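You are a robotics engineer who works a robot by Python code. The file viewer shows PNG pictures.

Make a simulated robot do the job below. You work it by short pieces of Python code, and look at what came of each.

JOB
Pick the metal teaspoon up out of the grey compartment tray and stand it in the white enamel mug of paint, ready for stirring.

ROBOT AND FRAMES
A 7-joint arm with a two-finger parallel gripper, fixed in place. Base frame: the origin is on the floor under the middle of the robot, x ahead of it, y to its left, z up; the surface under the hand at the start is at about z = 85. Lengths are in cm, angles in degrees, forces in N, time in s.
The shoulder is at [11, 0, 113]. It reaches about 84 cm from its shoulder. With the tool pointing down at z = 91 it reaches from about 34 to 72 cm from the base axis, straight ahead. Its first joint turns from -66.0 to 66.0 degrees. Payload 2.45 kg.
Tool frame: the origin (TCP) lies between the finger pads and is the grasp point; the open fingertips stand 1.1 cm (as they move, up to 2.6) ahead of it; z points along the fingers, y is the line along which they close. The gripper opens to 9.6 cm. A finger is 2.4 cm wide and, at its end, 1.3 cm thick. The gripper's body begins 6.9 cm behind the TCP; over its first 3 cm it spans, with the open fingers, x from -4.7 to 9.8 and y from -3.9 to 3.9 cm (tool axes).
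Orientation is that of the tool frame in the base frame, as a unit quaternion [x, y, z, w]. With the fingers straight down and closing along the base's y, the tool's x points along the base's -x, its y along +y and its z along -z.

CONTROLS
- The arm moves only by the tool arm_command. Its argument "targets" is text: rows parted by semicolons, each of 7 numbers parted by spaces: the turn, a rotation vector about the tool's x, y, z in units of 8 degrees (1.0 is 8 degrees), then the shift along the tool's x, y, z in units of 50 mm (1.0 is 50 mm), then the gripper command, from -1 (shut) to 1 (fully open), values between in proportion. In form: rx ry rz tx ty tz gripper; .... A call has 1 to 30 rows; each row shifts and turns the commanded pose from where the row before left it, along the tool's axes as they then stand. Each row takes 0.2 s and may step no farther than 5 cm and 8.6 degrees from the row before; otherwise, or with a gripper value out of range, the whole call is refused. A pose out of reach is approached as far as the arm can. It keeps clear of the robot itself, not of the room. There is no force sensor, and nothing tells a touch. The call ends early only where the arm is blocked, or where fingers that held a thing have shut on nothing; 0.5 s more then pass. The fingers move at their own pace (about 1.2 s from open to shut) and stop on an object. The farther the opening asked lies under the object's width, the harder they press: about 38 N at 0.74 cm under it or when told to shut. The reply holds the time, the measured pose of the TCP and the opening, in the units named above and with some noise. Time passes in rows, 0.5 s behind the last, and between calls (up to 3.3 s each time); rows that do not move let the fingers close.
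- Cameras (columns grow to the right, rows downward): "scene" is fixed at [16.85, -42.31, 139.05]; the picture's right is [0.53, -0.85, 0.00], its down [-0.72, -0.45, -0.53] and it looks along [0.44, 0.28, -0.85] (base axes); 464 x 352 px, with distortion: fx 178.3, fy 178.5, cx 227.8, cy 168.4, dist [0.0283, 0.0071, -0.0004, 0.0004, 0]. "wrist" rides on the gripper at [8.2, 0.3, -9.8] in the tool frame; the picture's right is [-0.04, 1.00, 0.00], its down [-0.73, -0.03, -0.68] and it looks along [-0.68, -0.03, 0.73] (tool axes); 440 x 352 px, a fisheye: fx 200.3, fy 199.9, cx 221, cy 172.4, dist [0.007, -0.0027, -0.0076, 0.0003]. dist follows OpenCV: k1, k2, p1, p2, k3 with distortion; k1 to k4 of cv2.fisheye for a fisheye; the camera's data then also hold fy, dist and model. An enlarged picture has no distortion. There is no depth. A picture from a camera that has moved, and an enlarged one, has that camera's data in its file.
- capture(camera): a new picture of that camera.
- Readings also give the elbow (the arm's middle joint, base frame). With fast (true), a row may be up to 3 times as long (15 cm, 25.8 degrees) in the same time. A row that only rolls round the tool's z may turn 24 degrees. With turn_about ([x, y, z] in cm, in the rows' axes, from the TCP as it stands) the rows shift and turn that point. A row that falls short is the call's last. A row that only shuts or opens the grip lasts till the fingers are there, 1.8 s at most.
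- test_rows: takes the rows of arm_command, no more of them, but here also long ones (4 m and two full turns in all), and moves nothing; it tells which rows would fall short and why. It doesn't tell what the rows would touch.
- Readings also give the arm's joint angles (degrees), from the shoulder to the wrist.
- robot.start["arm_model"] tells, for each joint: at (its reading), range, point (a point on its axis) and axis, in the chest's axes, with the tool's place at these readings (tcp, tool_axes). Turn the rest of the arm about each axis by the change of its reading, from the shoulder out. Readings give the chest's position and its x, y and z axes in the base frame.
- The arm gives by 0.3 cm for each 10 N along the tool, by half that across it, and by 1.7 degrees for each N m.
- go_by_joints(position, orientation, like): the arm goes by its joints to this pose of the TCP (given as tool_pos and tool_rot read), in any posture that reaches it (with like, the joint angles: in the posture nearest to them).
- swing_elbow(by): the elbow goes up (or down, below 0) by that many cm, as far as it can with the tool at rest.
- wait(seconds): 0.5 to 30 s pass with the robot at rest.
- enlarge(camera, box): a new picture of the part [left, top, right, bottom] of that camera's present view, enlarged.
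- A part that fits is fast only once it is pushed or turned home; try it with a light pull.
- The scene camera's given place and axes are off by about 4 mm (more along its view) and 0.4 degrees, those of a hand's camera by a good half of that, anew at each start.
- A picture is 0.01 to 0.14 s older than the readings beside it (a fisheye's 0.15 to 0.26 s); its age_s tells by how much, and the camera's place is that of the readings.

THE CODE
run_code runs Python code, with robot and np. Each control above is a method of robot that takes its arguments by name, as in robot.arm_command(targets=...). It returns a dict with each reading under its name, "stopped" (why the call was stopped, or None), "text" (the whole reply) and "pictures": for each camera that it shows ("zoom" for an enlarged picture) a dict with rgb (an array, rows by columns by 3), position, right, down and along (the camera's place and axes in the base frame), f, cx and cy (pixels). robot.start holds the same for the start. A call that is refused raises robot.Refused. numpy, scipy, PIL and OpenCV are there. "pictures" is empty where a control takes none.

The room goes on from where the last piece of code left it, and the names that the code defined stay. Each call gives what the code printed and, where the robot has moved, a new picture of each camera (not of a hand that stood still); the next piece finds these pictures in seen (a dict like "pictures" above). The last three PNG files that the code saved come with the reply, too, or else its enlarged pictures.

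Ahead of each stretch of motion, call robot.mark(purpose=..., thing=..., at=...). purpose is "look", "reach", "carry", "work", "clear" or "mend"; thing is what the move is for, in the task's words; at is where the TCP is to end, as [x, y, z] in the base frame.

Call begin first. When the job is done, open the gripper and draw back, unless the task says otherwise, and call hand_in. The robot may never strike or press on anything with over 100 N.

Request:
begin()

```text
The code runs in /workdir/runs/start0.
time_s: 0.0
tool_pos: [29.71, -37.45, 117.29]
tool_rot: [0.0, 1.0, -0.001, 0.0]
opening: 9.61
joint angles: [50.3, 17.9, -17.2, 85.8, 5.3, 77.1, -67.9]
elbow: [18.33, -10.21, 142.98]
chest position: [10.82, 0.06, 112.96]
chest axes: [[1.0, -0.0002, 0.0], [0.0002, 1.0, 0.0], [0.0, 0.0, 1.0]]
at 0 s; pictures: scene, wrist
```

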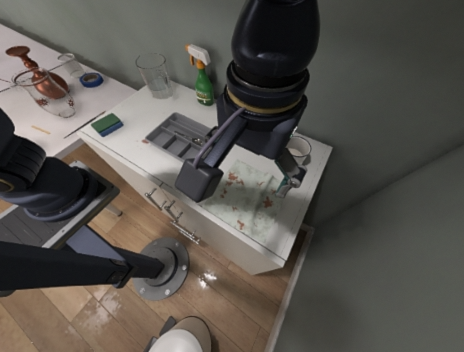

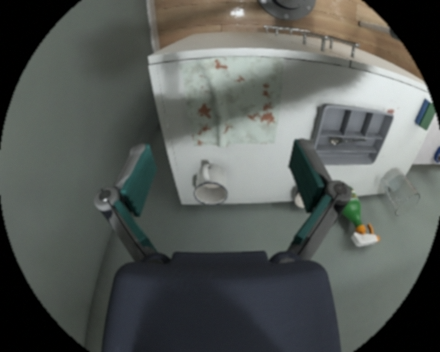

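```python
print(robot.start.keys())
print(robot.start['text'])
print(robot.start['arm_model'])
for k,p in robot.start['pictures'].items():
    print(k,{a:b for a,b in p.items() if a!='rgb'})
z1=robot.enlarge(camera='scene',box=[135,95,225,175])
z2=robot.enlarge(camera='wrist',box=[300,90,400,180])
z3=robot.enlarge(camera='wrist',box=[170,140,320,230])
print(z1['text'])
print({a:b for a,b in z1['pictures']['zoom'].items() if a!='rgb'}, z1['pictures']['zoom']['rgb'].shape)
```

```text
dict_keys(['stopped', 'text', 'time_s', 'tool_pos', 'tool_rot', 'opening', 'joint angles', 'elbow', 'chest position', 'chest axes', 'pictures', 'arm_model'])
time_s: 0.0
tool_pos: [29.71, -37.45, 117.29]
tool_rot: [0.0, 1.0, -0.001, 0.0]
opening: 9.61
joint angles: [50.3, 17.9, -17.2, 85.8, 5.3, 77.1, -67.9]
elbow: [18.33, -10.21, 142.98]
chest position: [10.82, 0.06, 112.96]
chest axes: [[1.0, -0.0002, 0.0], [0.0002, 1.0, 0.0], [0.0, 0.0, 1.0]]
{'at': [50.27, 17.9, -17.19, 85.78, 5.33, 77.05, -67.86], 'range': [[-64.0, 64.0], [-84.0, 118.0], [-147.0, 147.0], [2.0, 147.0], [-164.0, 164.0], [-115.0, 115.0], [-172.0, 172.0]], 'point': [[0.0, 0.0, -11.6], [0.0, 0.0, 0.0], [1.9, -2.29, 9.2], [7.32, -10.09, 29.86], [11.28, -19.16, 30.44], [18.72, -37.44, 25.93], [18.72, -37.45, 19.43]], 'axis': [[0.0, 0.0, -1.0], [0.7691, 0.6391, 0.0], [0.1964, -0.2364, 0.9516], [0.9145, 0.3943, -0.0908], [0.3672, -0.9031, -0.2227], [0.9263, 0.3767, -0.0003], [0.0003, -0.0014, -1.0]], 'slides': [False, False, False, False, False, False, False], 'tcp': [18.72, -37.47, 4.27], 'tool_axes': [[-1.0, 0.0002, -0.0003], [0.0002, 1.0, -0.0014], [0.0003, -0.0014, -1.0]]}
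scene {'position': array([ 16.85, -42.31, 139.05]), 'right': array([ 0.5324, -0.8465,  0.    ]), 'down': array([-0.7202, -0.453 , -0.5255]), 'along': array([ 0.4448,  0.2798, -0.8508]), 'f': 178.3, 'cx': 227.8, 'cy': 168.4, 'fy': 178.5, 'dist': array([ 0.0283,  0.0071, -0.0004,  0.0004,  0.    ]), 'model': 'radial', 'age_s': 0.039}
wrist {'position': array([ 21.37, -36.88, 127.14]), 'right': array([ 4.040e-02,  9.992e-01, -9.000e-04]), 'down': array([ 0.7327, -0.029 ,  0.68  ]), 'along': array([ 0.6794, -0.0281, -0.7332]), 'f': 200.3, 'cx': 221.0, 'cy': 172.4, 'fy': 199.9, 'dist': array([ 0.007 , -0.0027, -0.0076,  0.0003]), 'model': 'fisheye', 'age_s': 0.231}
4.46 times; it has an f, cx and cy of its own
{'position': array([ 16.85, -42.31, 139.05]), 'right': array([ 0.5324, -0.8465,  0.    ]), 'down': array([-0.7202, -0.453 , -0.5255]), 'along': array([ 0.4448,  0.2798, -0.8508]), 'f': 794.7, 'cx': 443.3, 'cy': 324.9, 'age_s': 0.039} (354, 464, 3)
at 0 s; pictures: 002_zoom.png, 003_zoom.png, 004_zoom.png
```

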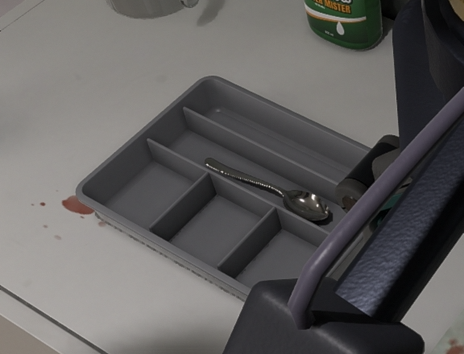

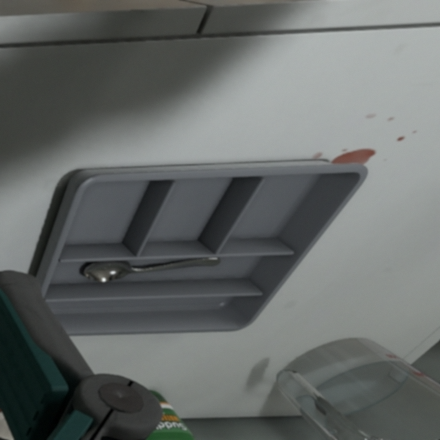

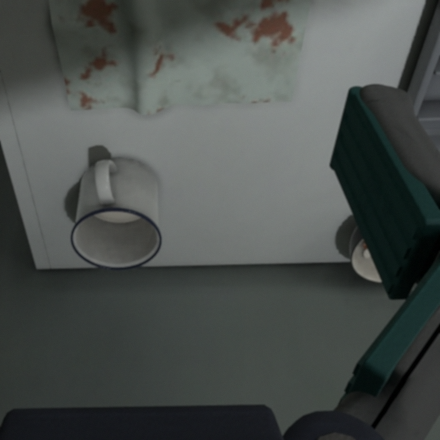

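```python
from PIL import Image
import cv2
def save(p,name,scale=2):
    im=Image.fromarray(p['rgb']); im=im.resize((im.width*scale,im.height*scale),Image.LANCZOS); im.save(name)
za=robot.enlarge(camera='scene',box=[168,120,208,150])['pictures']['zoom']
zb=robot.enlarge(camera='wrist',box=[322,118,372,166])['pictures']['zoom']
zc=robot.enlarge(camera='scene',box=[270,120,330,170])['pictures']['zoom']
for z,n in((za,'a.png'),(zb,'b.png'),(zc,'c.png')):
    save(z,n); print({a:b for a,b in z.items() if a!='rgb'},z['rgb'].shape)
```

```text
{'position': array([ 16.85, -42.31, 139.05]), 'right': array([ 0.5324, -0.8465,  0.    ]), 'down': array([-0.7202, -0.453 , -0.5255]), 'along': array([ 0.4448,  0.2798, -0.8508]), 'f': 2076.5, 'cx': 693.6, 'cy': 564.8, 'age_s': 0.039} (354, 464, 3)
{'position': array([ 21.37, -36.88, 127.14]), 'right': array([ 4.040e-02,  9.992e-01, -9.000e-04]), 'down': array([ 0.7327, -0.029 ,  0.68  ]), 'along': array([ 0.6794, -0.0281, -0.7332]), 'f': 1053.2, 'cx': -580.6, 'cy': 422.3, 'age_s': 0.231} (440, 440, 3)
{'position': array([ 16.85, -42.31, 139.05]), 'right': array([ 0.5324, -0.8465,  0.    ]), 'down': array([-0.7202, -0.453 , -0.5255]), 'along': array([ 0.4448,  0.2798, -0.8508]), 'f': 1269.5, 'cx': -277.7, 'cy': 342.7, 'age_s': 0.039} (354, 464, 3)
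at 0 s; pictures: a.png, b.png, c.png
```

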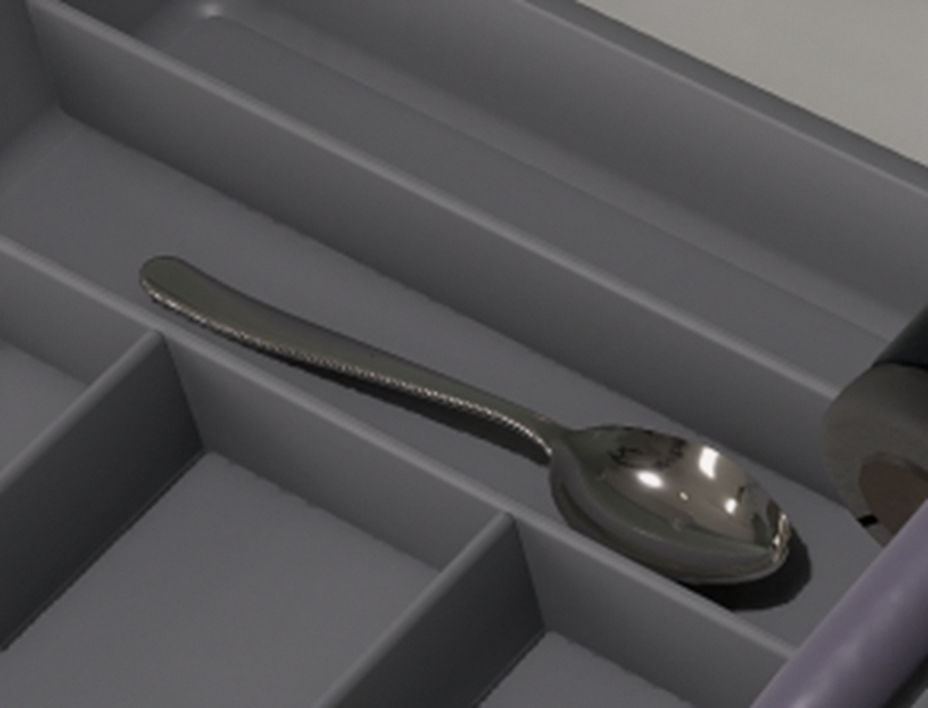

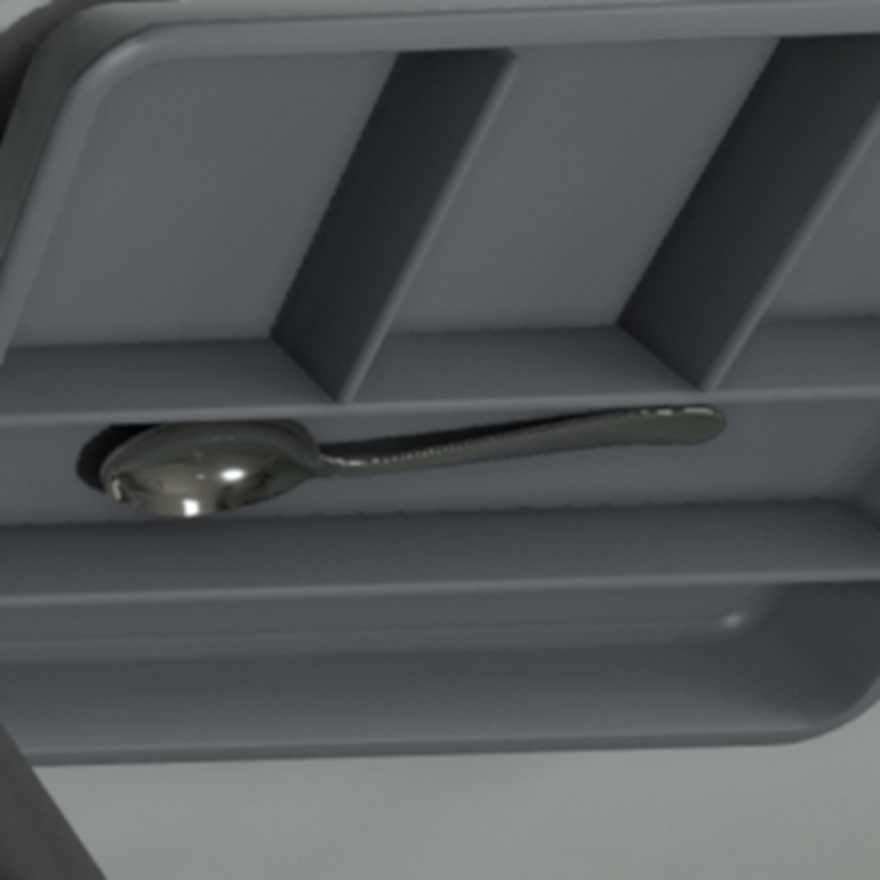

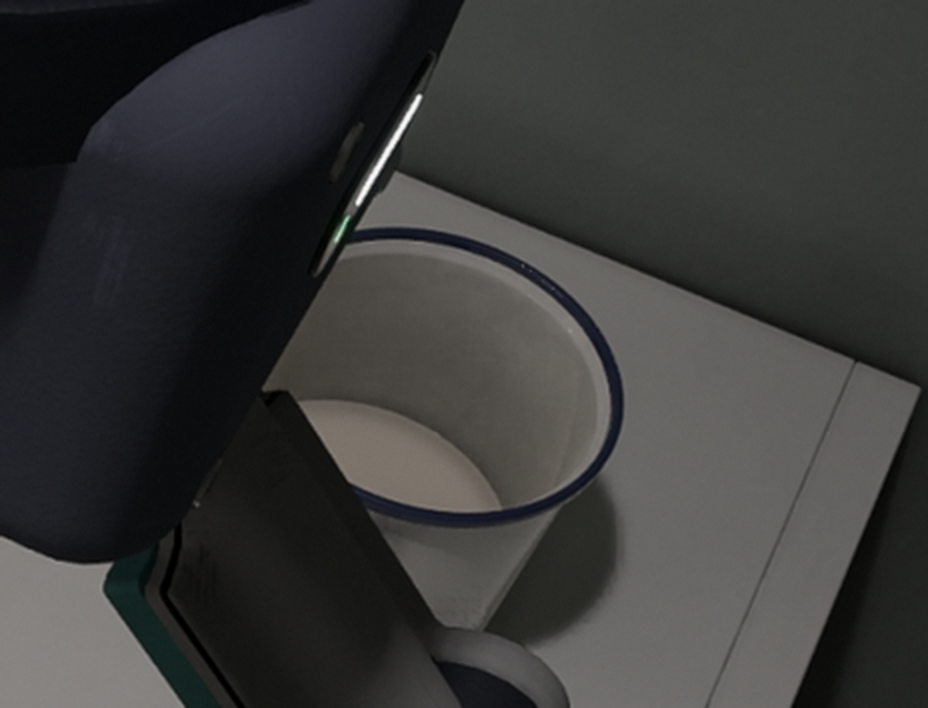

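```python
def ray(p,u,v,s=2):
    u=(u+0.5)/s-0.5; v=(v+0.5)/s-0.5
    d=p['along']+p['right']*(u-p['cx'])/p['f']+p['down']*(v-p['cy'])/p.get('fy',p['f'])
    return np.array(p['position'],float),d/np.linalg.norm(d)
def tri(*rs):
    A=np.zeros((3,3));b=np.zeros(3)
    for o,d in rs:
        M=np.eye(3)-np.outer(d,d);A+=M;b+=M@o
    x=np.linalg.solve(A,b)
    return x.round(2),[round(float(np.linalg.norm(np.cross(x-o,d))),2) for o,d in rs]
def onz(r,z):
    o,d=r; return (o+d*(z-o[2])/d[2]).round(2)
def proj(p,X,s=2):
    d=np.array(X)-p['position']
    u=p['cx']+p['f']*(d@p['right'])/(d@p['along']); v=p['cy']+p.get('fy',p['f'])*(d@p['down'])/(d@p['along'])
    return np.array([(u+.5)*s-.5,(v+.5)*s-.5])
pts={'j1top':((163,333),(706,393)),'j2top':((512,513),(343,404)),'j1fl':((208,450),(617,324)),'j2fl':((545,630),(270,337)),'hend':((143,266),(726,422)),'tip':((785,560),(103,482)),'neck':((555,440),(322,464))}
for k,(a,b) in pts.items():
    print(k,tri(ray(za,*a),ray(zb,*b)),onz(ray(za,*a),85.5),onz(ray(zb,*b),85.5))
zd=robot.enlarge(camera='wrist',box=[180,152,240,212])['pictures']['zoom'];save(zd,'d.png')
ze=robot.enlarge(camera='scene',box=[130,40,340,290])['pictures']['zoom'];save(ze,'e.png')
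zf=robot.enlarge(camera='wrist',box=[270,170,330,230])['pictures']['zoom'];save(zf,'f.png')
```

```text
j1top (array([39.2 , -9.64, 99.35]), [0.2, 0.2]) [47.27  1.7  85.5 ] [47.77  3.99 85.5 ]
j2top (array([ 38.54, -15.94, 100.45]), [0.29, 0.29]) [47.31 -5.89 85.5 ] [47.74 -4.03 85.5 ]
j1fl (array([ 38.67, -10.48,  98.15]), [0.19, 0.19]) [45.67 -0.69 85.5 ] [45.94  1.08 85.5 ]
j2fl (array([ 37.56, -17.18, 100.1 ]), [0.25, 0.25]) [45.65 -7.89 85.5 ] [45.96 -6.38 85.5 ]
hend (array([41.46, -6.42, 96.72]), [0.22, 0.22]) [48.27  3.03 85.5 ] [48.56  4.86 85.5 ]
tip (array([ 39.8 , -18.96, 100.34]), [0.34, 0.34]) [ 48.93 -10.34  85.5 ] [49.62 -8.68 85.5 ]
neck (array([ 40.86, -14.31,  98.54]), [0.32, 0.32]) [48.95 -5.5  85.5 ] [49.33 -3.81 85.5 ]
at 0 s; pictures: d.png, e.png, f.png
```

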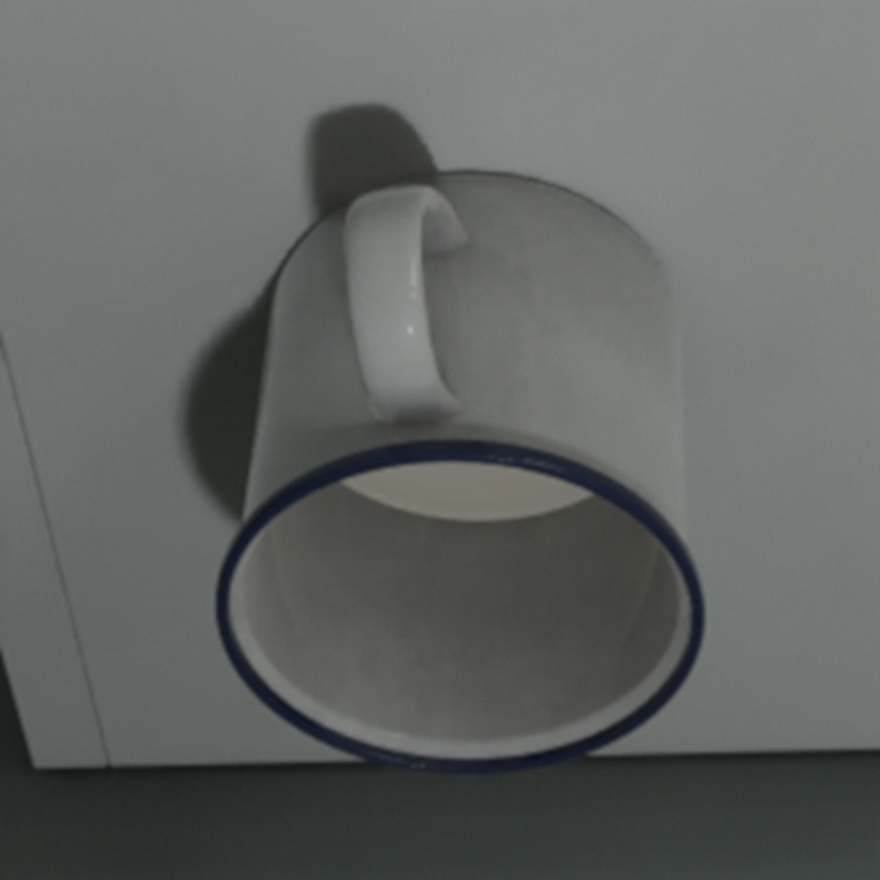

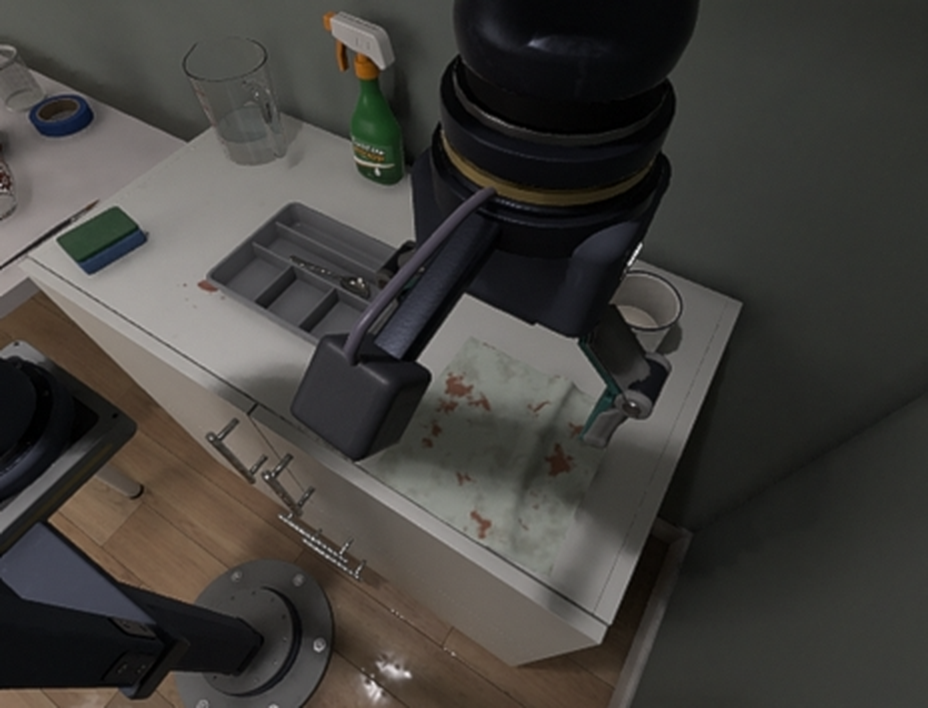

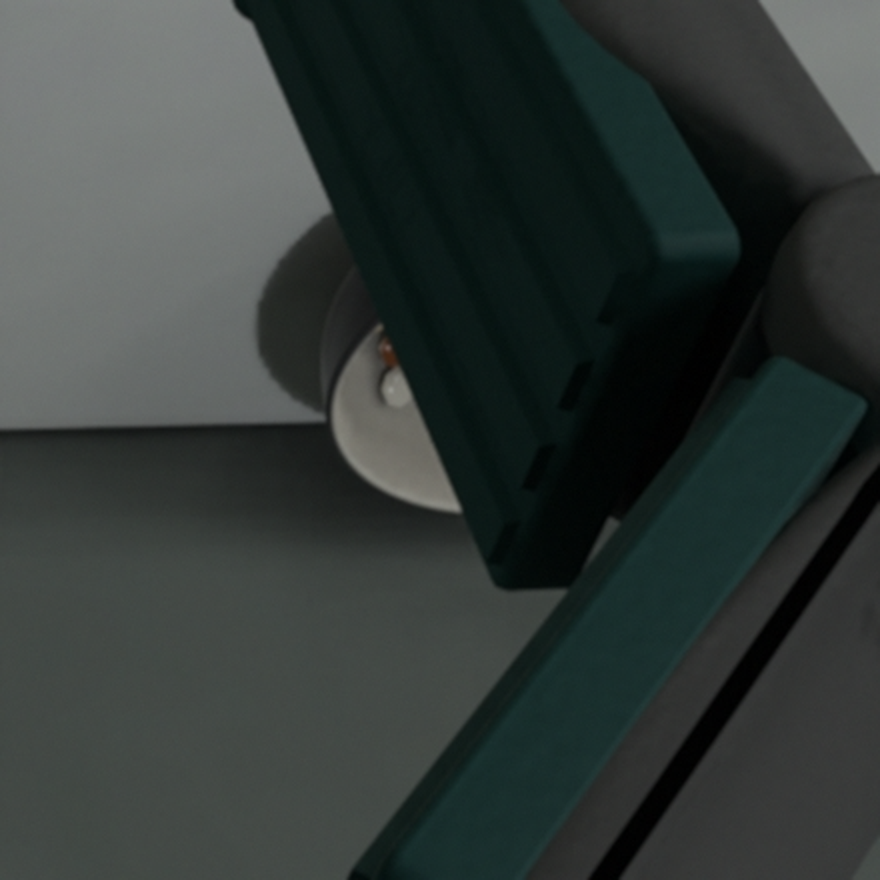

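```python
from scipy.optimize import least_squares
def rimpts(p):
    r=p['rgb'].astype(int)
    m=(r[...,2]-r[...,0]>12)&(r[...,2]-r[...,1]>10)&(r.sum(2)<200)
    return m
md=rimpts(zd); mc=rimpts(zc)
vv,uu=np.nonzero(md); Pd=[(u,v) for u,v in zip(uu,vv) if 100<u<360 and 215<v<392]
vv,uu=np.nonzero(mc); Pc=[(u,v) for u,v in zip(uu,vv) if u>195 and 110<v<270]
print(len(Pd),len(Pc))
def circ(P):
    A=np.c_[2*P[:,0],2*P[:,1],np.ones(len(P))]; s=np.linalg.lstsq(A,(P[:,:2]**2).sum(1),rcond=None)[0]
    r=np.sqrt(s[2]+s[0]**2+s[1]**2); return s[:2].round(2),round(r,2),round(np.std(np.linalg.norm(P[:,:2]-s[:2],axis=1)),3)
for z in (90,91,92,93,94,95,96):
    print(z,circ(np.array([onz(ray(zd,u,v,1),z) for u,v in Pd])),circ(np.array([onz(ray(zc,u,v,1),z) for u,v in Pc])))
base=[(278,285),(292,248),(320,218),(440,173),(480,170),(530,177),(580,194),(620,218),(655,255)]
print('base',circ(np.array([onz(ray(zd,u,v),85) for u,v in base])))
print('corner',tri(ray(zd,35,768),ray(zc,920,387)),tri(ray(zd,108,766),ray(zc,855,362)))
print(onz(ray(zd,35,768),85),onz(ray(zc,920,387),85))
for z in (86,87,88,89): print('paint',z,circ(np.array([onz(ray(zd,u,v),z) for u,v in [(342,482),(380,503),(430,517),(480,521),(530,516),(570,505),(594,495)]])))
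Z1=z1['pictures']['zoom'];Z2=z2['pictures']['zoom']
for z in (87,88,89):
    print(z,'j1top',onz(ray(za,163,333),z),'j2top',onz(ray(za,512,513),z), onz(ray(zb,706,393),z),onz(ray(zb,343,404),z))
    print('  far top',onz(ray(za,40,0),z),onz(ray(za,830,400),z),onz(ray(zb,870,573),z),onz(ray(zb,5,601),z))
print('far bottom',onz(ray(za,62,108),85.3),onz(ray(za,820,495),85.3),onz(ray(zb,850,498),85.3),onz(ray(zb,5,526),85.3))
print('near bottom',onz(ray(za,208,450),85.3),onz(ray(za,545,630),85.3),onz(ray(zb,617,324),85.3),onz(ray(zb,270,337),85.3))
```

```text
3003 854
90 (array([ 64.3 , -41.47]), np.float64(4.71), np.float64(0.084)) (array([ 63.13, -41.81]), np.float64(4.47), np.float64(0.054))
91 (array([ 63.15, -41.35]), np.float64(4.58), np.float64(0.082)) (array([ 62.18, -41.82]), np.float64(4.38), np.float64(0.053))
92 (array([ 61.99, -41.23]), np.float64(4.45), np.float64(0.08)) (array([ 61.24, -41.83]), np.float64(4.29), np.float64(0.052))
93 (array([ 60.83, -41.1 ]), np.float64(4.33), np.float64(0.078)) (array([ 60.3 , -41.84]), np.float64(4.2), np.float64(0.051))
94 (array([ 59.68, -40.98]), np.float64(4.2), np.float64(0.075)) (array([ 59.35, -41.85]), np.float64(4.11), np.float64(0.049))
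95 (array([ 58.52, -40.85]), np.float64(4.07), np.float64(0.073)) (array([ 58.41, -41.86]), np.float64(4.02), np.float64(0.048))
96 (array([ 57.37, -40.73]), np.float64(3.95), np.float64(0.071)) (array([ 57.47, -41.87]), np.float64(3.93), np.float64(0.047))
base (array([ 61.03, -41.13]), np.float64(4.08), np.float64(0.021))
corner (array([ 75.64, -53.09,  84.17]), [0.42, 0.42]) (array([ 75.35, -51.28,  84.38]), [0.43, 0.43])
[ 75.06 -52.57  85.  ] [ 74.32 -53.18  85.  ]
paint 86 (array([ 61.86, -41.19]), np.float64(3.96), np.float64(0.011))
paint 87 (array([ 60.87, -41.08]), np.float64(3.87), np.float64(0.012))
paint 88 (array([ 59.86, -40.97]), np.float64(3.8), np.float64(0.01))
paint 89 (array([ 58.89, -40.87]), np.float64(3.69), np.float64(0.013))
87 j1top [46.42  0.47 87.  ] j2top [46.46 -6.91 87.  ] [46.82  2.52 87.  ] [46.79 -5.21 87.  ]
  far top [51.27  7.53 87.  ] [51.16 -9.84 87.  ] [51.83  8.98 87.  ] [ 51.84 -10.78  87.  ]
88 j1top [45.85 -0.35 88.  ] j2top [45.89 -7.59 88.  ] [46.19  1.53 88.  ] [46.15 -6.   88.  ]
  far top [50.6   6.57 88.  ] [ 50.5  -10.46  88.  ] [51.07  7.83 88.  ] [ 51.09 -11.43  88.  ]
89 j1top [45.28 -1.17 89.  ] j2top [45.32 -8.27 89.  ] [45.55  0.55 89.  ] [45.52 -6.79 89.  ]
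  far top [49.94  5.62 89.  ] [ 49.84 -11.09  89.  ] [50.31  6.69 89.  ] [ 50.33 -12.08  89.  ]
far bottom [50.53  6.97 85.3 ] [50.49 -9.88 85.3 ] [50.9   9.13 85.3 ] [ 50.91 -10.41  85.3 ]
near bottom [45.77 -0.53 85.3 ] [45.75 -7.77 85.3 ] [46.05  1.26 85.3 ] [46.07 -6.24 85.3 ]
at 0 s; pictures: none, as the robot has not moved
```

```python
from scipy.spatial.transform import Rotation as Rot, Slerp
R0=Rot.from_quat([0,1,0,0])
def ori(yaw,tilt):
    # tilt>0 : fingers point toward tool +x side (camera goes up)
    return Rot.from_euler('z',yaw,degrees=True)*R0*Rot.from_euler('y',tilt,degrees=True)
print(ori(90,35).as_matrix().round(2))
def rows_from(p,R,poses):
    out=[]
    for (q,S,g) in poses:
        r=(R.inv()*S).as_rotvec(degrees=True)/8; t=R.inv().apply(np.array(q)-p)/5
        out.append(' '.join('%.5f'%x for x in [*r,*t,g])); p,R=np.array(q,float),S
    return '; '.join(out)
p0=np.array(robot.start['tool_pos']);Rs=Rot.from_quat(robot.start['tool_rot'])
for yaw in (0,30,60,90):
    seq=[([48.4,6,97],ori(90,35),-.6),([48.4,3,88.3],ori(90,35),-.6),([48.4,3,100],ori(90,35),-1),([61,-41,108],ori(yaw,-35),-1),([62,-41,98],ori(yaw,-35),-1)]
    print(yaw,robot.test_rows(targets=rows_from(p0,Rs,seq))['text'])
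print('jug',onz(ray(ze,255,145),85),'spray',onz(ray(ze,380,168),85),'sponge',onz(ray(ze,105,245),86),'wall corner',onz(ray(ze,670,543),0),onz(ray(ze,606,700),0))
save(robot.enlarge(camera='scene',box=[260,140,320,205])['pictures']['zoom'],'a.png')
save(robot.enlarge(camera='wrist',box=[80,135,190,275])['pictures']['zoom'],'b.png')
```

```text
[[-0.   -1.   -0.  ]
 [-0.82  0.   -0.57]
 [ 0.57 -0.   -0.82]]
0 every row is in reach
30 would fall short: row 4 (row 4: the arm is stretched; short by 0.6 cm and 1.0 degrees; another posture of the arm reaches the last pose)
60 would fall short: row 4, 5 (row 4: the arm is stretched; short by 6.7 cm and 11.0 degrees; no clear posture reaches the last pose from here; it does with the tool turned by [-12.0, -21.0, -17.0] degrees about the base axes)
90 would fall short: row 4, 5 (row 4: the arm is stretched; short by 10.4 cm and 16.0 degrees; no clear posture reaches the last pose from here)
jug [64.7 25.3 85. ] spray [71.05  4.07 85.  ] sponge [35.73 26.31 86.  ] wall corner [ 74.31 -75.94   0.  ] [ 33.26 -75.26   0.  ]
at 0 s; pictures: scene, wrist, a.png, b.png
```

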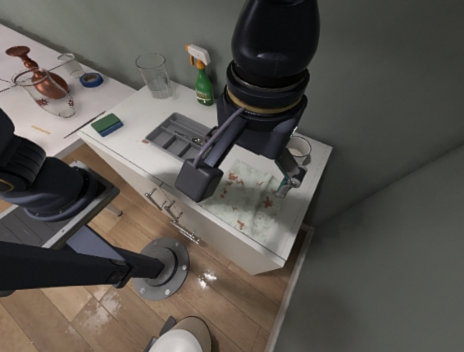

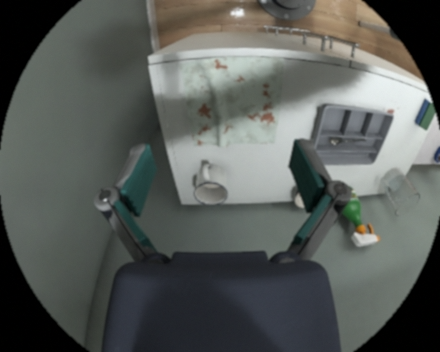

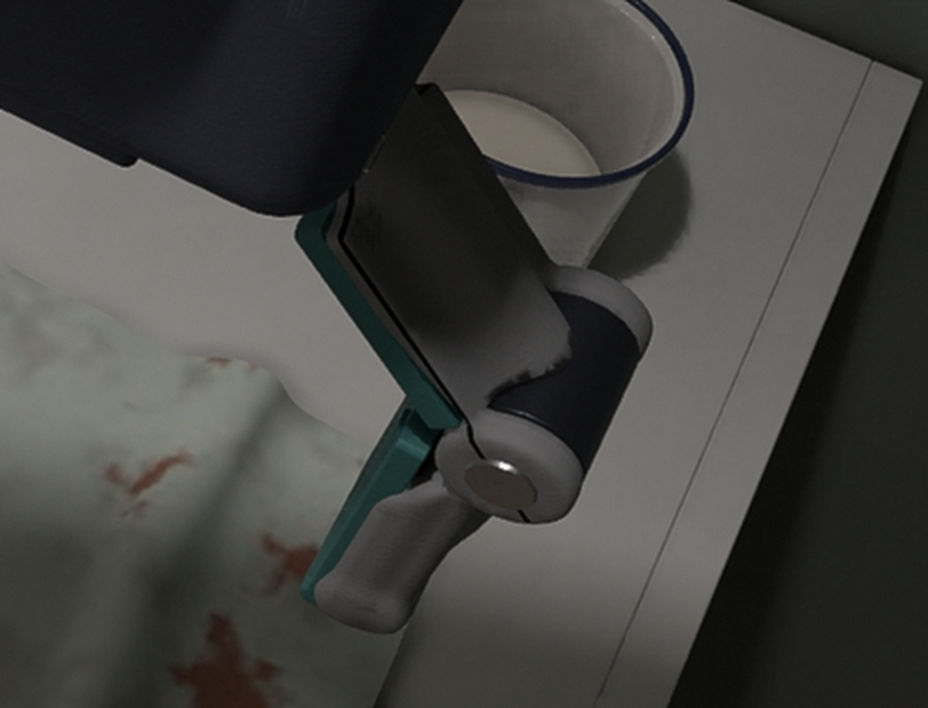

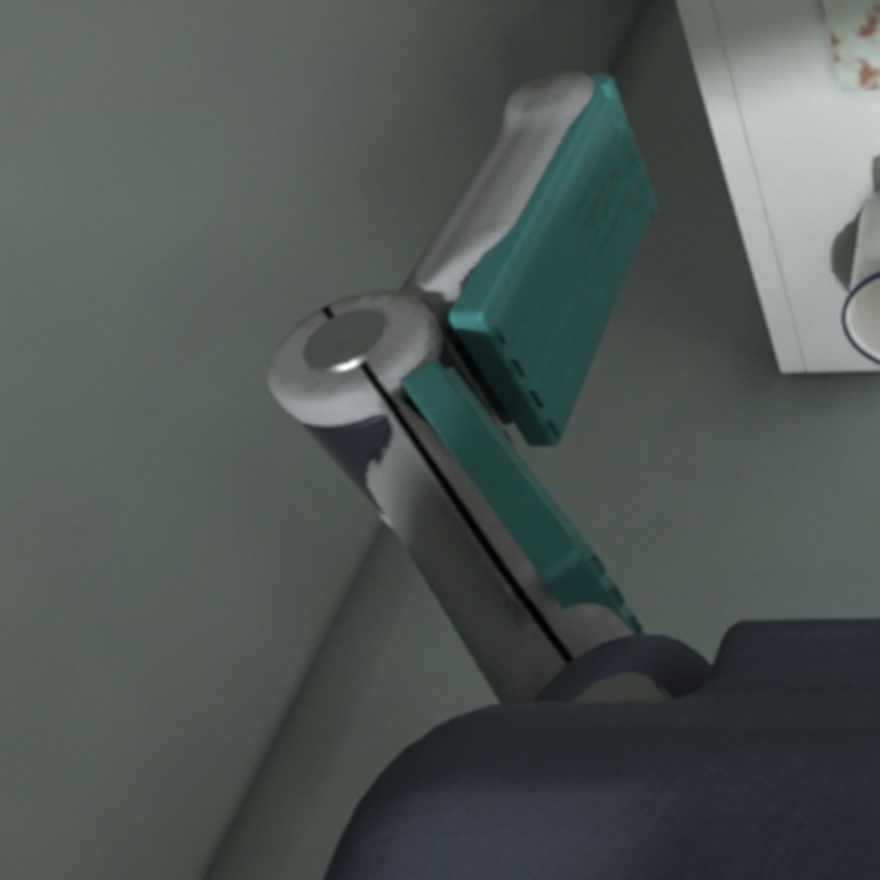

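```python
cmd={'p':p0.copy(),'R':Rs,'g':1.0}
def gcmd(w): return w/9.6*2-1
def ease(s): return s*s*(3-2*s)
def path(q,S,g,n):
    sl=Slerp([0,1],Rot.concatenate([cmd['R'],S])); out=[]
    for i in range(1,n+1):
        s=ease(i/n); out.append((cmd['p']+(np.array(q)-cmd['p'])*s,sl(s),g))
    return out
def run(poses):
    r=robot.arm_command(targets=rows_from(cmd['p'],cmd['R'],poses))
    cmd['p'],cmd['R'],cmd['g']=np.array(poses[-1][0],float),poses[-1][1],poses[-1][2]
    print(r['text']); print('cmd',cmd['p'].round(2),'rot err',(cmd['R'].inv()*Rot.from_quat(r['tool_rot'])).as_rotvec(degrees=True).round(2))
    return r
q=[48.4,7.1,95.0]
robot.mark(purpose='reach',thing='metal teaspoon',at=q)
r1=run(path(q,ori(90,35),gcmd(1.8),18))
```

```text
time_s: 4.0
tool_pos: [48.43, 7.14, 94.95]
tool_rot: [0.675, -0.674, 0.211, 0.214]
opening: 1.76
joint angles: [-16.9, 41.5, 14.1, 104.7, -45.0, 63.5, -29.9]
elbow: [33.39, 7.55, 135.42]
joints allow a turn about the tool's z of: [240.0, -160.0]
chest position: [10.82, 0.06, 112.96]
chest axes: [[1.0, 0.0, 0.0], [0.0, 1.0, 0.0], [0.0, 0.0, 1.0]]
cmd [48.4  7.1 95. ] rot err [-0.21 -0.03 -0.15]
at 4 s; pictures: scene, wrist
```

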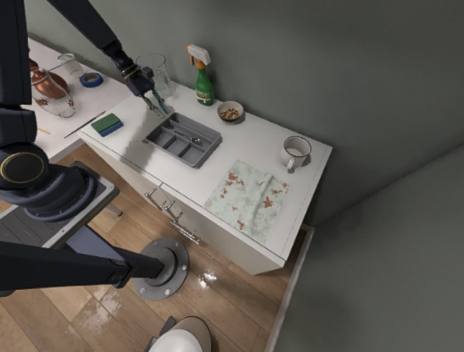

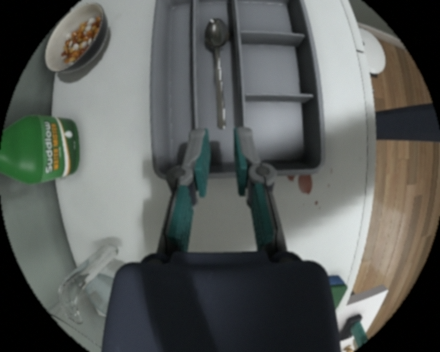

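```python
wa=robot.enlarge(camera='wrist',box=[175,0,275,100])['pictures']['zoom'];save(wa,'a.png')
wb=robot.enlarge(camera='wrist',box=[172,75,272,175])['pictures']['zoom'];save(wb,'b.png')
sa=robot.enlarge(camera='scene',box=[130,80,205,150])['pictures']['zoom'];save(sa,'c.png')
print({a:b for a,b in wb.items() if a!='rgb'})
```

```text
{'position': array([ 48.07,   6.09, 107.63]), 'right': array([-0.9993,  0.0314, -0.0196]), 'down': array([0.0284, 0.9903, 0.1364]), 'along': array([ 0.0238,  0.1357, -0.9905]), 'f': 792.7, 'cx': 215.1, 'cy': 429.4, 'age_s': 0.233}
at 4 s; pictures: a.png, b.png, c.png
```

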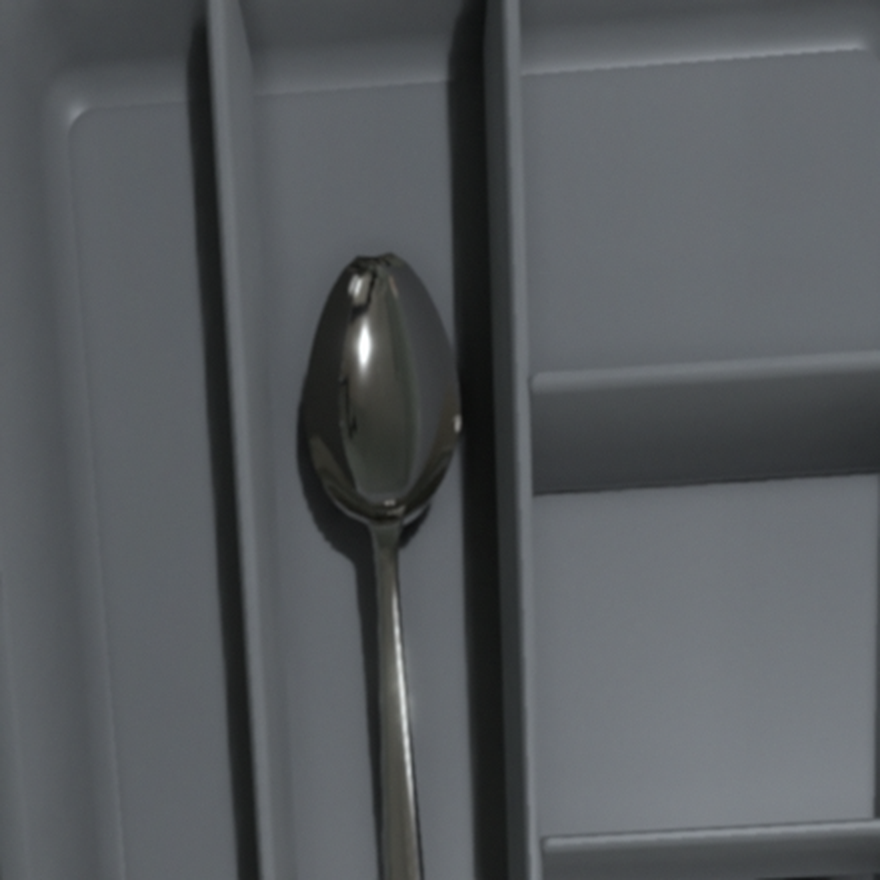

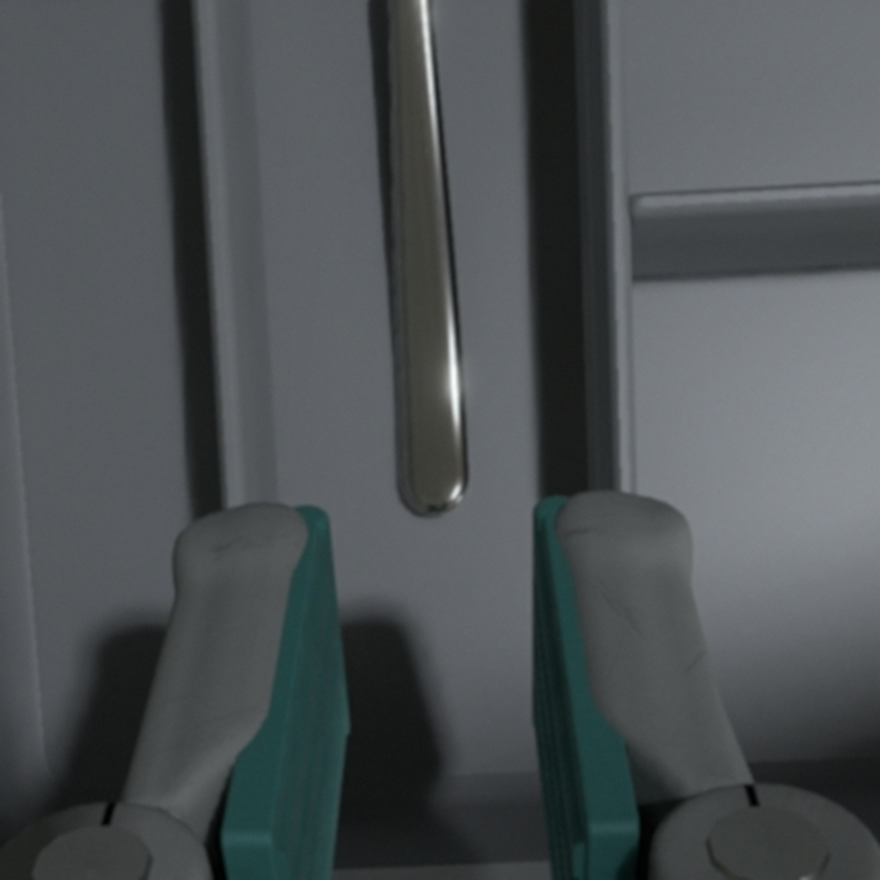

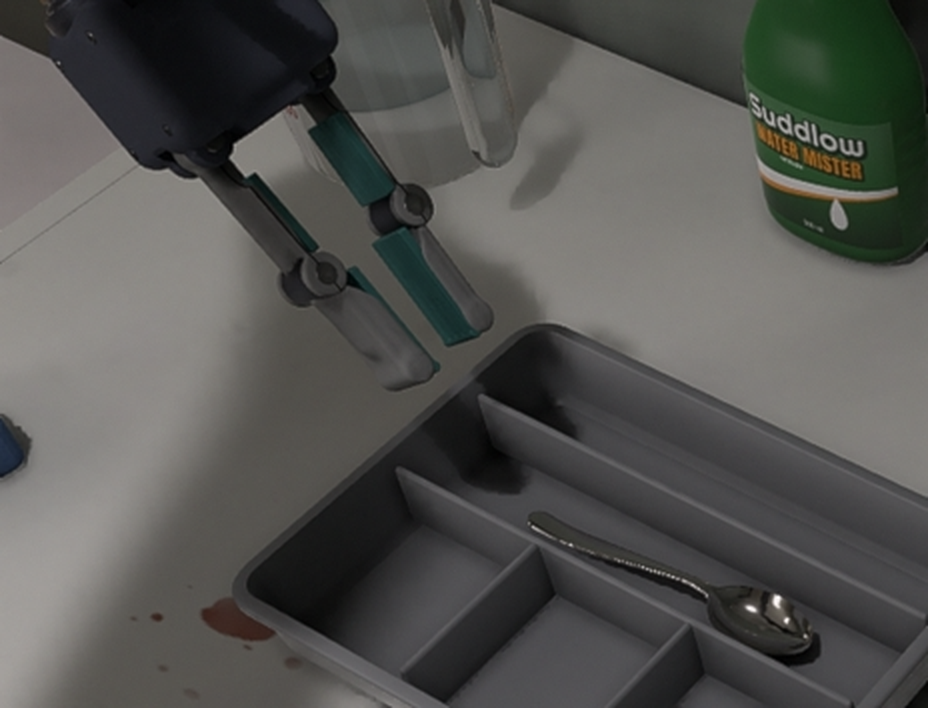

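```python
T0=(p0,Rs);T1=(np.array(r1['tool_pos']),Rot.from_quat(r1['tool_rot']))
obs={'j1top':[(za,163,333,None),(zb,706,393,T0),(wb,620,203,T1)],
'j2top':[(za,512,513,None),(zb,343,404,T0),(wa,522,381,T1)],
'hend':[(za,143,266,None),(zb,726,422,T0),(wb,433,513,T1)],
'tip':[(za,785,560,None),(zb,103,482,T0),(wa,375,255,T1)],
'neck':[(za,555,440,None),(zb,322,464,T0),(wa,387,527,T1)],
'padlo':[(sa,446,345,None),(wb,350,728,T1)],
'padhi':[(sa,476,337,None),(wb,326,510,T1)],
'corner':[(zd,35,768,T0),(zc,920,387,None)],
'corner2':[(zd,108,766,T0),(zc,855,362,None)]}
for k,o in obs.items():
    X,e=tri(*[ray(p,u,v) for p,u,v,_ in o]); print(k,X,e, T1[1].inv().apply(X-T1[0]).round(2) if 'pad' in k else (tri(ray(*o[1][:3]),ray(*o[2][:3])) if len(o)==3 else ''))
def corr(p,T,x):
    q=dict(p)
    if T is None: dR=Rot.from_rotvec(x[3:6],degrees=True); dp=x[0:3]
    else: dR=Rot.from_rotvec(T[1].apply(x[9:12]),degrees=True); dp=T[1].apply(x[6:9])
    q['position']=p['position']+dp
    for a in('right','down','along'): q[a]=dR.apply(p[a])
    return q
def BA(obs):
    keys=list(obs)
    X0=np.concatenate([np.zeros(12)]+[tri(*[ray(p,u,v) for p,u,v,_ in obs[k]])[0] for k in keys])
    def res(x):
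        r=list(x[:12]/np.array([.3]*3+[.3]*3+[.17]*3+[.17]*3))
        for i,k in enumerate(keys):
            for p,u,v,T in obs[k]:
                r+=list((proj(corr(p,T,x),x[12+3*i:15+3*i])-[u,v])/(2*p['f'])/0.0015)
        return np.array(r)
    s=least_squares(res,X0); C=np.linalg.inv(s.jac.T@s.jac); sd=np.sqrt(np.diag(C))
    print('cost',s.cost,s.x[:12].round(2))
    for i,k in enumerate(keys): print(k,s.x[12+3*i:15+3*i].round(2),sd[12+3*i:15+3*i].round(2))
    return s.x[:12],{k:s.x[12+3*i:15+3*i] for i,k in enumerate(keys)}
cal,P=BA(obs)
for k in('padlo','padhi'): print(k,T1[1].inv().apply(P[k]-T1[0]).round(2))
```

```text
j1top [46.11  0.84 87.74] [0.77, 0.68, 0.15] (array([46.03,  1.16, 88.35]), [0.08, 0.08])
j2top [46.15 -6.6  87.73] [0.67, 0.64, 0.06] (array([46.11, -6.19, 88.2 ]), [0.09, 0.09])
hend [48.51  4.2  85.26] [0.75, 0.65, 0.15] (array([48.35,  4.41, 85.91]), [0.07, 0.07])
tip [48.76 -9.9  86.13] [0.7, 0.68, 0.2] (array([48.71, -9.43, 86.65]), [0.13, 0.13])
neck [48.6  -5.22 86.26] [0.67, 0.63, 0.1] (array([48.5 , -4.84, 86.78]), [0.03, 0.03])
padlo [49.54  6.76 91.33] [0.34, 0.34] [-1.76 -1.13  3.18]
padhi [49.55  4.7  92.65] [0.29, 0.29] [ 0.68 -1.13  3.28]
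corner [ 75.64 -53.09  84.17] [0.42, 0.42] 
corner2 [ 75.35 -51.28  84.38] [0.43, 0.43] 
cost 15.388720085136626 [-0.13  0.21  0.32  0.45 -0.08  0.12 -0.09 -0.09  0.08  0.25  0.05  0.1 ]
j1top [46.24  1.05 87.89] [0.14 0.09 0.22]
j2top [46.33 -6.38 87.84] [0.14 0.11 0.2 ]
hend [48.6   4.36 85.41] [0.16 0.1  0.25]
tip [48.84 -9.63 86.17] [0.16 0.12 0.2 ]
neck [48.73 -5.   86.37] [0.16 0.11 0.21]
padlo [49.32  6.89 92.45] [0.16 0.11 0.28]
padhi [49.36  4.96 93.67] [0.16 0.1  0.25]
corner [ 72.35 -52.1   87.11] [1.59 0.49 1.36]
corner2 [ 72.16 -50.41  87.24] [1.58 0.44 1.36]
padlo [-1.23 -0.9   2.19]
padhi [ 1.06 -0.94  2.29]
at 4 s; pictures: none, as the robot has not moved
```

```python
wc=robot.enlarge(camera='wrist',box=[270,150,345,225])['pictures']['zoom'];save(wc,'a.png')
sb=robot.enlarge(camera='scene',box=[132,120,172,158])['pictures']['zoom'];save(sb,'b.png')
save(Z2,'c.png')
```

```text
at 4 s; pictures: a.png, b.png, c.png
```

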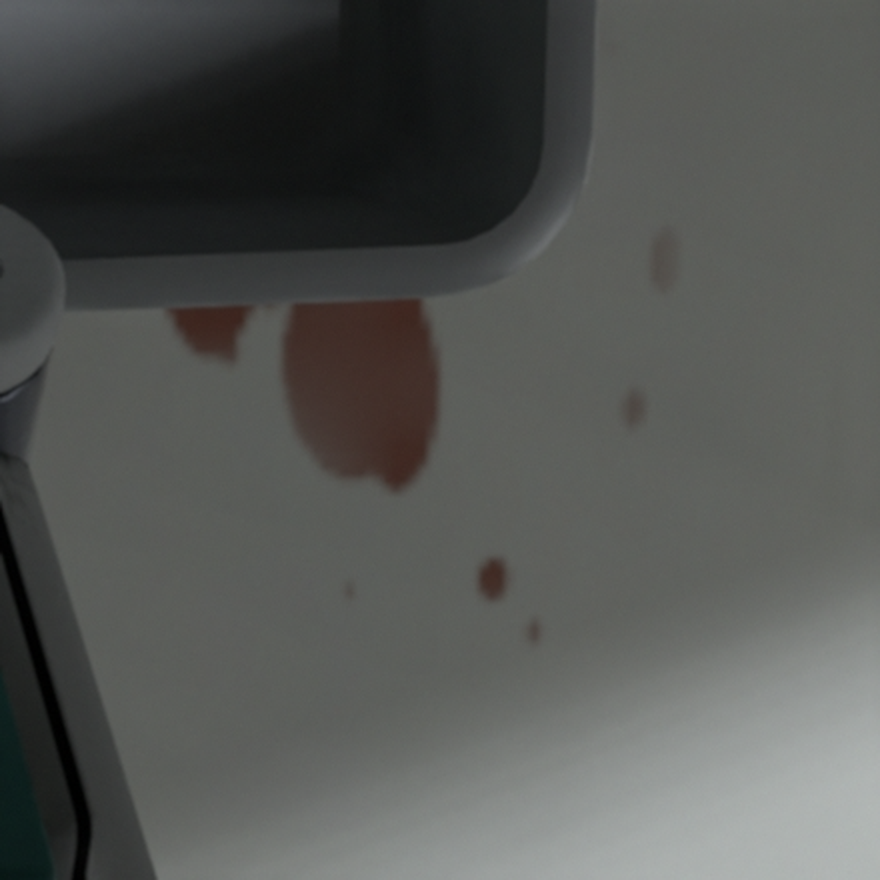

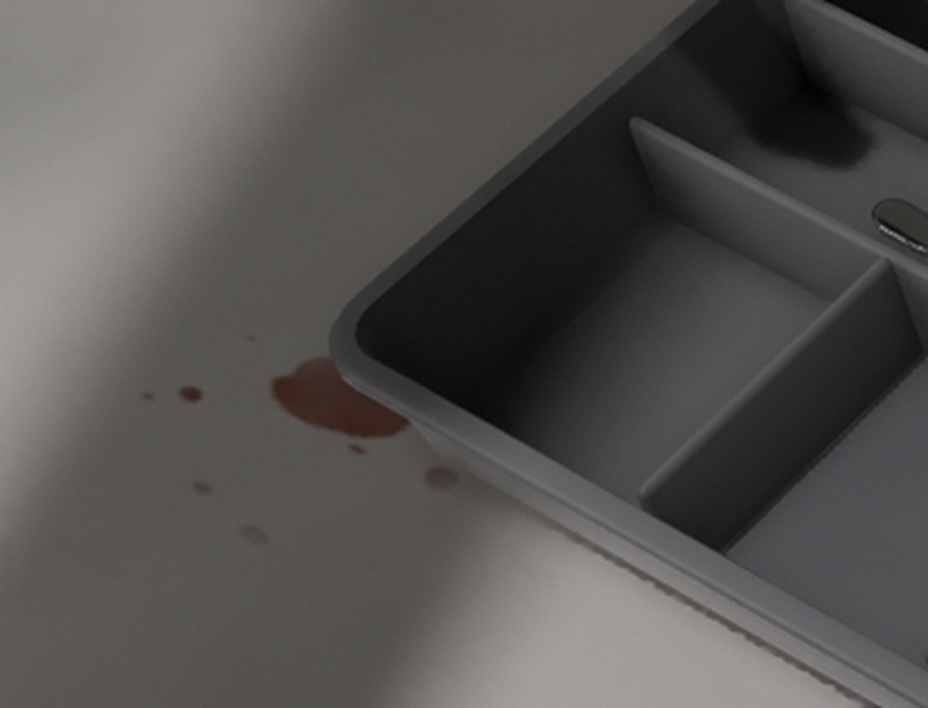

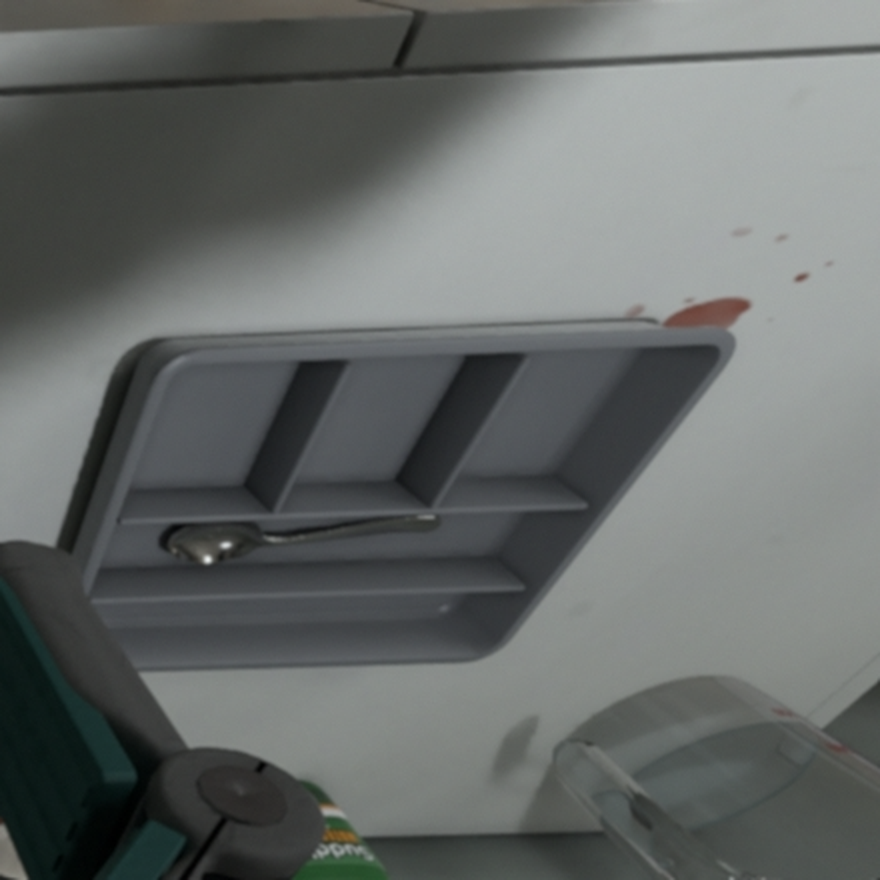

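```python
obs.update({'s1':[(sb,190,394,None),(Z2,801,277,T0),(wc,493,579,T1)],
's2':[(sb,148,397,None),(Z2,829,264,T0),(wc,534,631,T1)],
's3':[(sb,202,487,None),(Z2,781,238,T0),(wc,634,409,T1)],
's4':[(sb,253,534,None),(Z2,741,232,T0),(wc,665,259,T1)]})
for k in('s1','s2','s3','s4'):
    o=obs[k];print(k,tri(ray(*o[1][:3]),ray(*o[2][:3])),tri(ray(*o[0][:3]),ray(*o[2][:3])))
def corr(p,T,x):
    q=dict(p)
    if T is None: dR=Rot.from_rotvec(x[3:6],degrees=True); dp=x[0:3]; q['f']=p['f']*(1+x[12]/100)
    else:
        dR=Rot.from_rotvec(T[1].apply(x[9:12]),degrees=True); dp=T[1].apply(x[6:9]); q['f']=p['f']*(1+x[13]/100)
        if T is T0: dR=Rot.from_rotvec(x[14:17],degrees=True)*dR
    q['position']=p['position']+dp
    for a in('right','down','along'): q[a]=dR.apply(p[a])
    return q
def BA(obs,fs=0.5):
    keys=list(obs);N=17
    X0=np.concatenate([np.zeros(N)]+[tri(*[ray(p,u,v) for p,u,v,_ in obs[k]])[0] for k in keys])
    def res(x):
        r=list(x[:N]/np.array([.4]*3+[.4]*3+[.2]*3+[.2]*3+[fs]*2+[.1]*3))
        Q={k:x[N+3*i:N+3+3*i] for i,k in enumerate(keys)}
        for k in keys:
            for p,u,v,T in obs[k]:
                r+=list((proj(corr(p,T,x),Q[k])-[u,v])/(1.5 if k[0]=='s' else 4))
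        r+=[(Q[k][2]-Q['s1'][2])/.05 for k in('s2','s3','s4','corner','corner2')]
        return np.array(r)
    s=least_squares(res,X0); C=np.linalg.inv(s.jac.T@s.jac); sd=np.sqrt(np.diag(C))
    print('cost',s.cost,s.x[:N].round(2))
    for i,k in enumerate(keys): print(k,s.x[N+3*i:N+3+3*i].round(2),sd[N+3*i:N+3+3*i].round(2))
    return s.x[:N],{k:s.x[N+3*i:N+3+3*i] for i,k in enumerate(keys)}
for fs in(0.7,0.05):
    cal,P=BA(obs,fs)
    for k in('padlo','padhi'): print(k,T1[1].inv().apply(P[k]-T1[0]).round(2))
WB=corr(wb,T1,cal);ZA=corr(za,None,cal);ZB=corr(zb,T0,cal);WA=corr(wa,T1,cal)
zt=P['j1top'][2]
print('div inner',onz(ray(WB,244,480),zt),onz(ray(WB,612,480),zt),onz(ray(WB,218,30),zt),onz(ray(WB,598,30),zt))
for z in(85,85.3,85.6): print(z,'floor junction',onz(ray(ZA,208,450),z),onz(ray(ZB,617,324),z),onz(ray(WB,634,277),z),'|',onz(ray(ZA,545,630),z),onz(ray(ZB,270,337),z),onz(ray(WA,534,493),z))
for (l,r_,v) in((400,467,470),(398,463,350),(396,452,200),(391,434,20)): print('handle',onz(ray(WB,l,v),85.8),onz(ray(WB,r_,v),85.8))
```

```text
s1 (array([36.83, 13.38, 85.41]), [0.12, 0.12]) (array([36.88, 13.15, 84.51]), [0.51, 0.51])
s2 (array([36.31, 14.05, 85.46]), [0.13, 0.13]) (array([36.35, 13.83, 84.54]), [0.52, 0.52])
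s3 (array([35.19, 11.26, 85.4 ]), [0.12, 0.12]) (array([35.22, 10.98, 84.55]), [0.5, 0.5])
s4 (array([34.9 ,  9.42, 85.39]), [0.12, 0.12]) (array([34.91,  9.11, 84.54]), [0.47, 0.47])
cost 9.405452104170655 [-0.13  0.28  0.2   0.23 -0.18  0.14 -0.   -0.15  0.03  0.13  0.09  0.03
 -0.32  0.81 -0.06  0.02  0.  ]
j1top [46.24  0.98 87.71] [0.15 0.13 0.21]
j2top [46.29 -6.46 87.7 ] [0.15 0.12 0.2 ]
hend [48.63  4.31 85.25] [0.17 0.14 0.23]
tip [48.89 -9.75 86.04] [0.16 0.12 0.2 ]
neck [48.74 -5.07 86.24] [0.16 0.13 0.21]
padlo [49.36  6.86 92.26] [0.17 0.14 0.29]
padhi [49.4   4.91 93.51] [0.17 0.14 0.27]
corner [ 74.93 -52.75  84.87] [0.38 0.26 0.21]
corner2 [ 74.88 -51.02  84.87] [0.38 0.26 0.21]
s1 [36.98 13.34 84.87] [0.13 0.15 0.21]
s2 [36.45 14.03 84.88] [0.13 0.15 0.21]
s3 [35.34 11.2  84.87] [0.13 0.14 0.21]
s4 [35.04  9.35 84.87] [0.13 0.13 0.21]
padlo [-1.31 -0.94  2.37]
padhi [ 1.   -0.98  2.46]
cost 11.659463705970769 [-0.44  0.27  0.53  0.16 -0.29  0.06 -0.15 -0.15  0.09  0.17  0.1   0.07
 -0.01  0.01 -0.08  0.03 -0.01]
j1top [46.25  1.04 87.72] [0.15 0.11 0.21]
j2top [46.31 -6.4  87.71] [0.15 0.11 0.2 ]
hend [48.64  4.37 85.28] [0.16 0.13 0.22]
tip [48.91 -9.7  86.04] [0.16 0.12 0.2 ]
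neck [48.75 -5.02 86.25] [0.16 0.12 0.21]
padlo [49.36  6.92 92.3 ] [0.17 0.13 0.28]
padhi [49.4   4.98 93.54] [0.17 0.13 0.26]
corner [ 75.08 -52.93  84.88] [0.36 0.23 0.21]
corner2 [ 75.04 -51.17  84.88] [0.35 0.22 0.21]
s1 [36.98 13.41 84.88] [0.13 0.13 0.2 ]
s2 [36.45 14.1  84.89] [0.13 0.13 0.2 ]
s3 [35.33 11.27 84.88] [0.13 0.12 0.2 ]
s4 [35.04  9.41 84.87] [0.13 0.12 0.2 ]
padlo [-1.34 -0.94  2.29]
padhi [ 0.97 -0.98  2.39]
div inner [50.88  4.1  87.72] [46.41  4.25 87.72] [50.95 -1.08 87.72] [46.49 -0.91 87.72]
85 floor junction [46.15  0.78 85.  ] [46.15  0.87 85.  ] [45.82  1.3  85.  ] | [46.13 -6.62 85.  ] [46.18 -6.6  85.  ] [45.92 -6.17 85.  ]
85.3 floor junction [45.98  0.54 85.3 ] [45.97  0.6  85.3 ] [45.85  1.36 85.3 ] | [45.96 -6.82 85.3 ] [46.   -6.81 85.3 ] [45.95 -6.   85.3 ]
85.6 floor junction [45.82  0.31 85.6 ] [45.8   0.33 85.6 ] [45.88  1.43 85.6 ] | [45.8  -7.01 85.6 ] [45.83 -7.03 85.6 ] [45.98 -5.84 85.6 ]
handle [49.05  3.83 85.8 ] [48.16  3.86 85.8 ]
handle [49.03  2.29 85.8 ] [48.17  2.32 85.8 ]
handle [48.99  0.39 85.8 ] [48.26  0.42 85.8 ]
handle [48.98 -1.82 85.8 ] [48.43 -1.8  85.8 ]
at 4 s; pictures: none, as the robot has not moved
```

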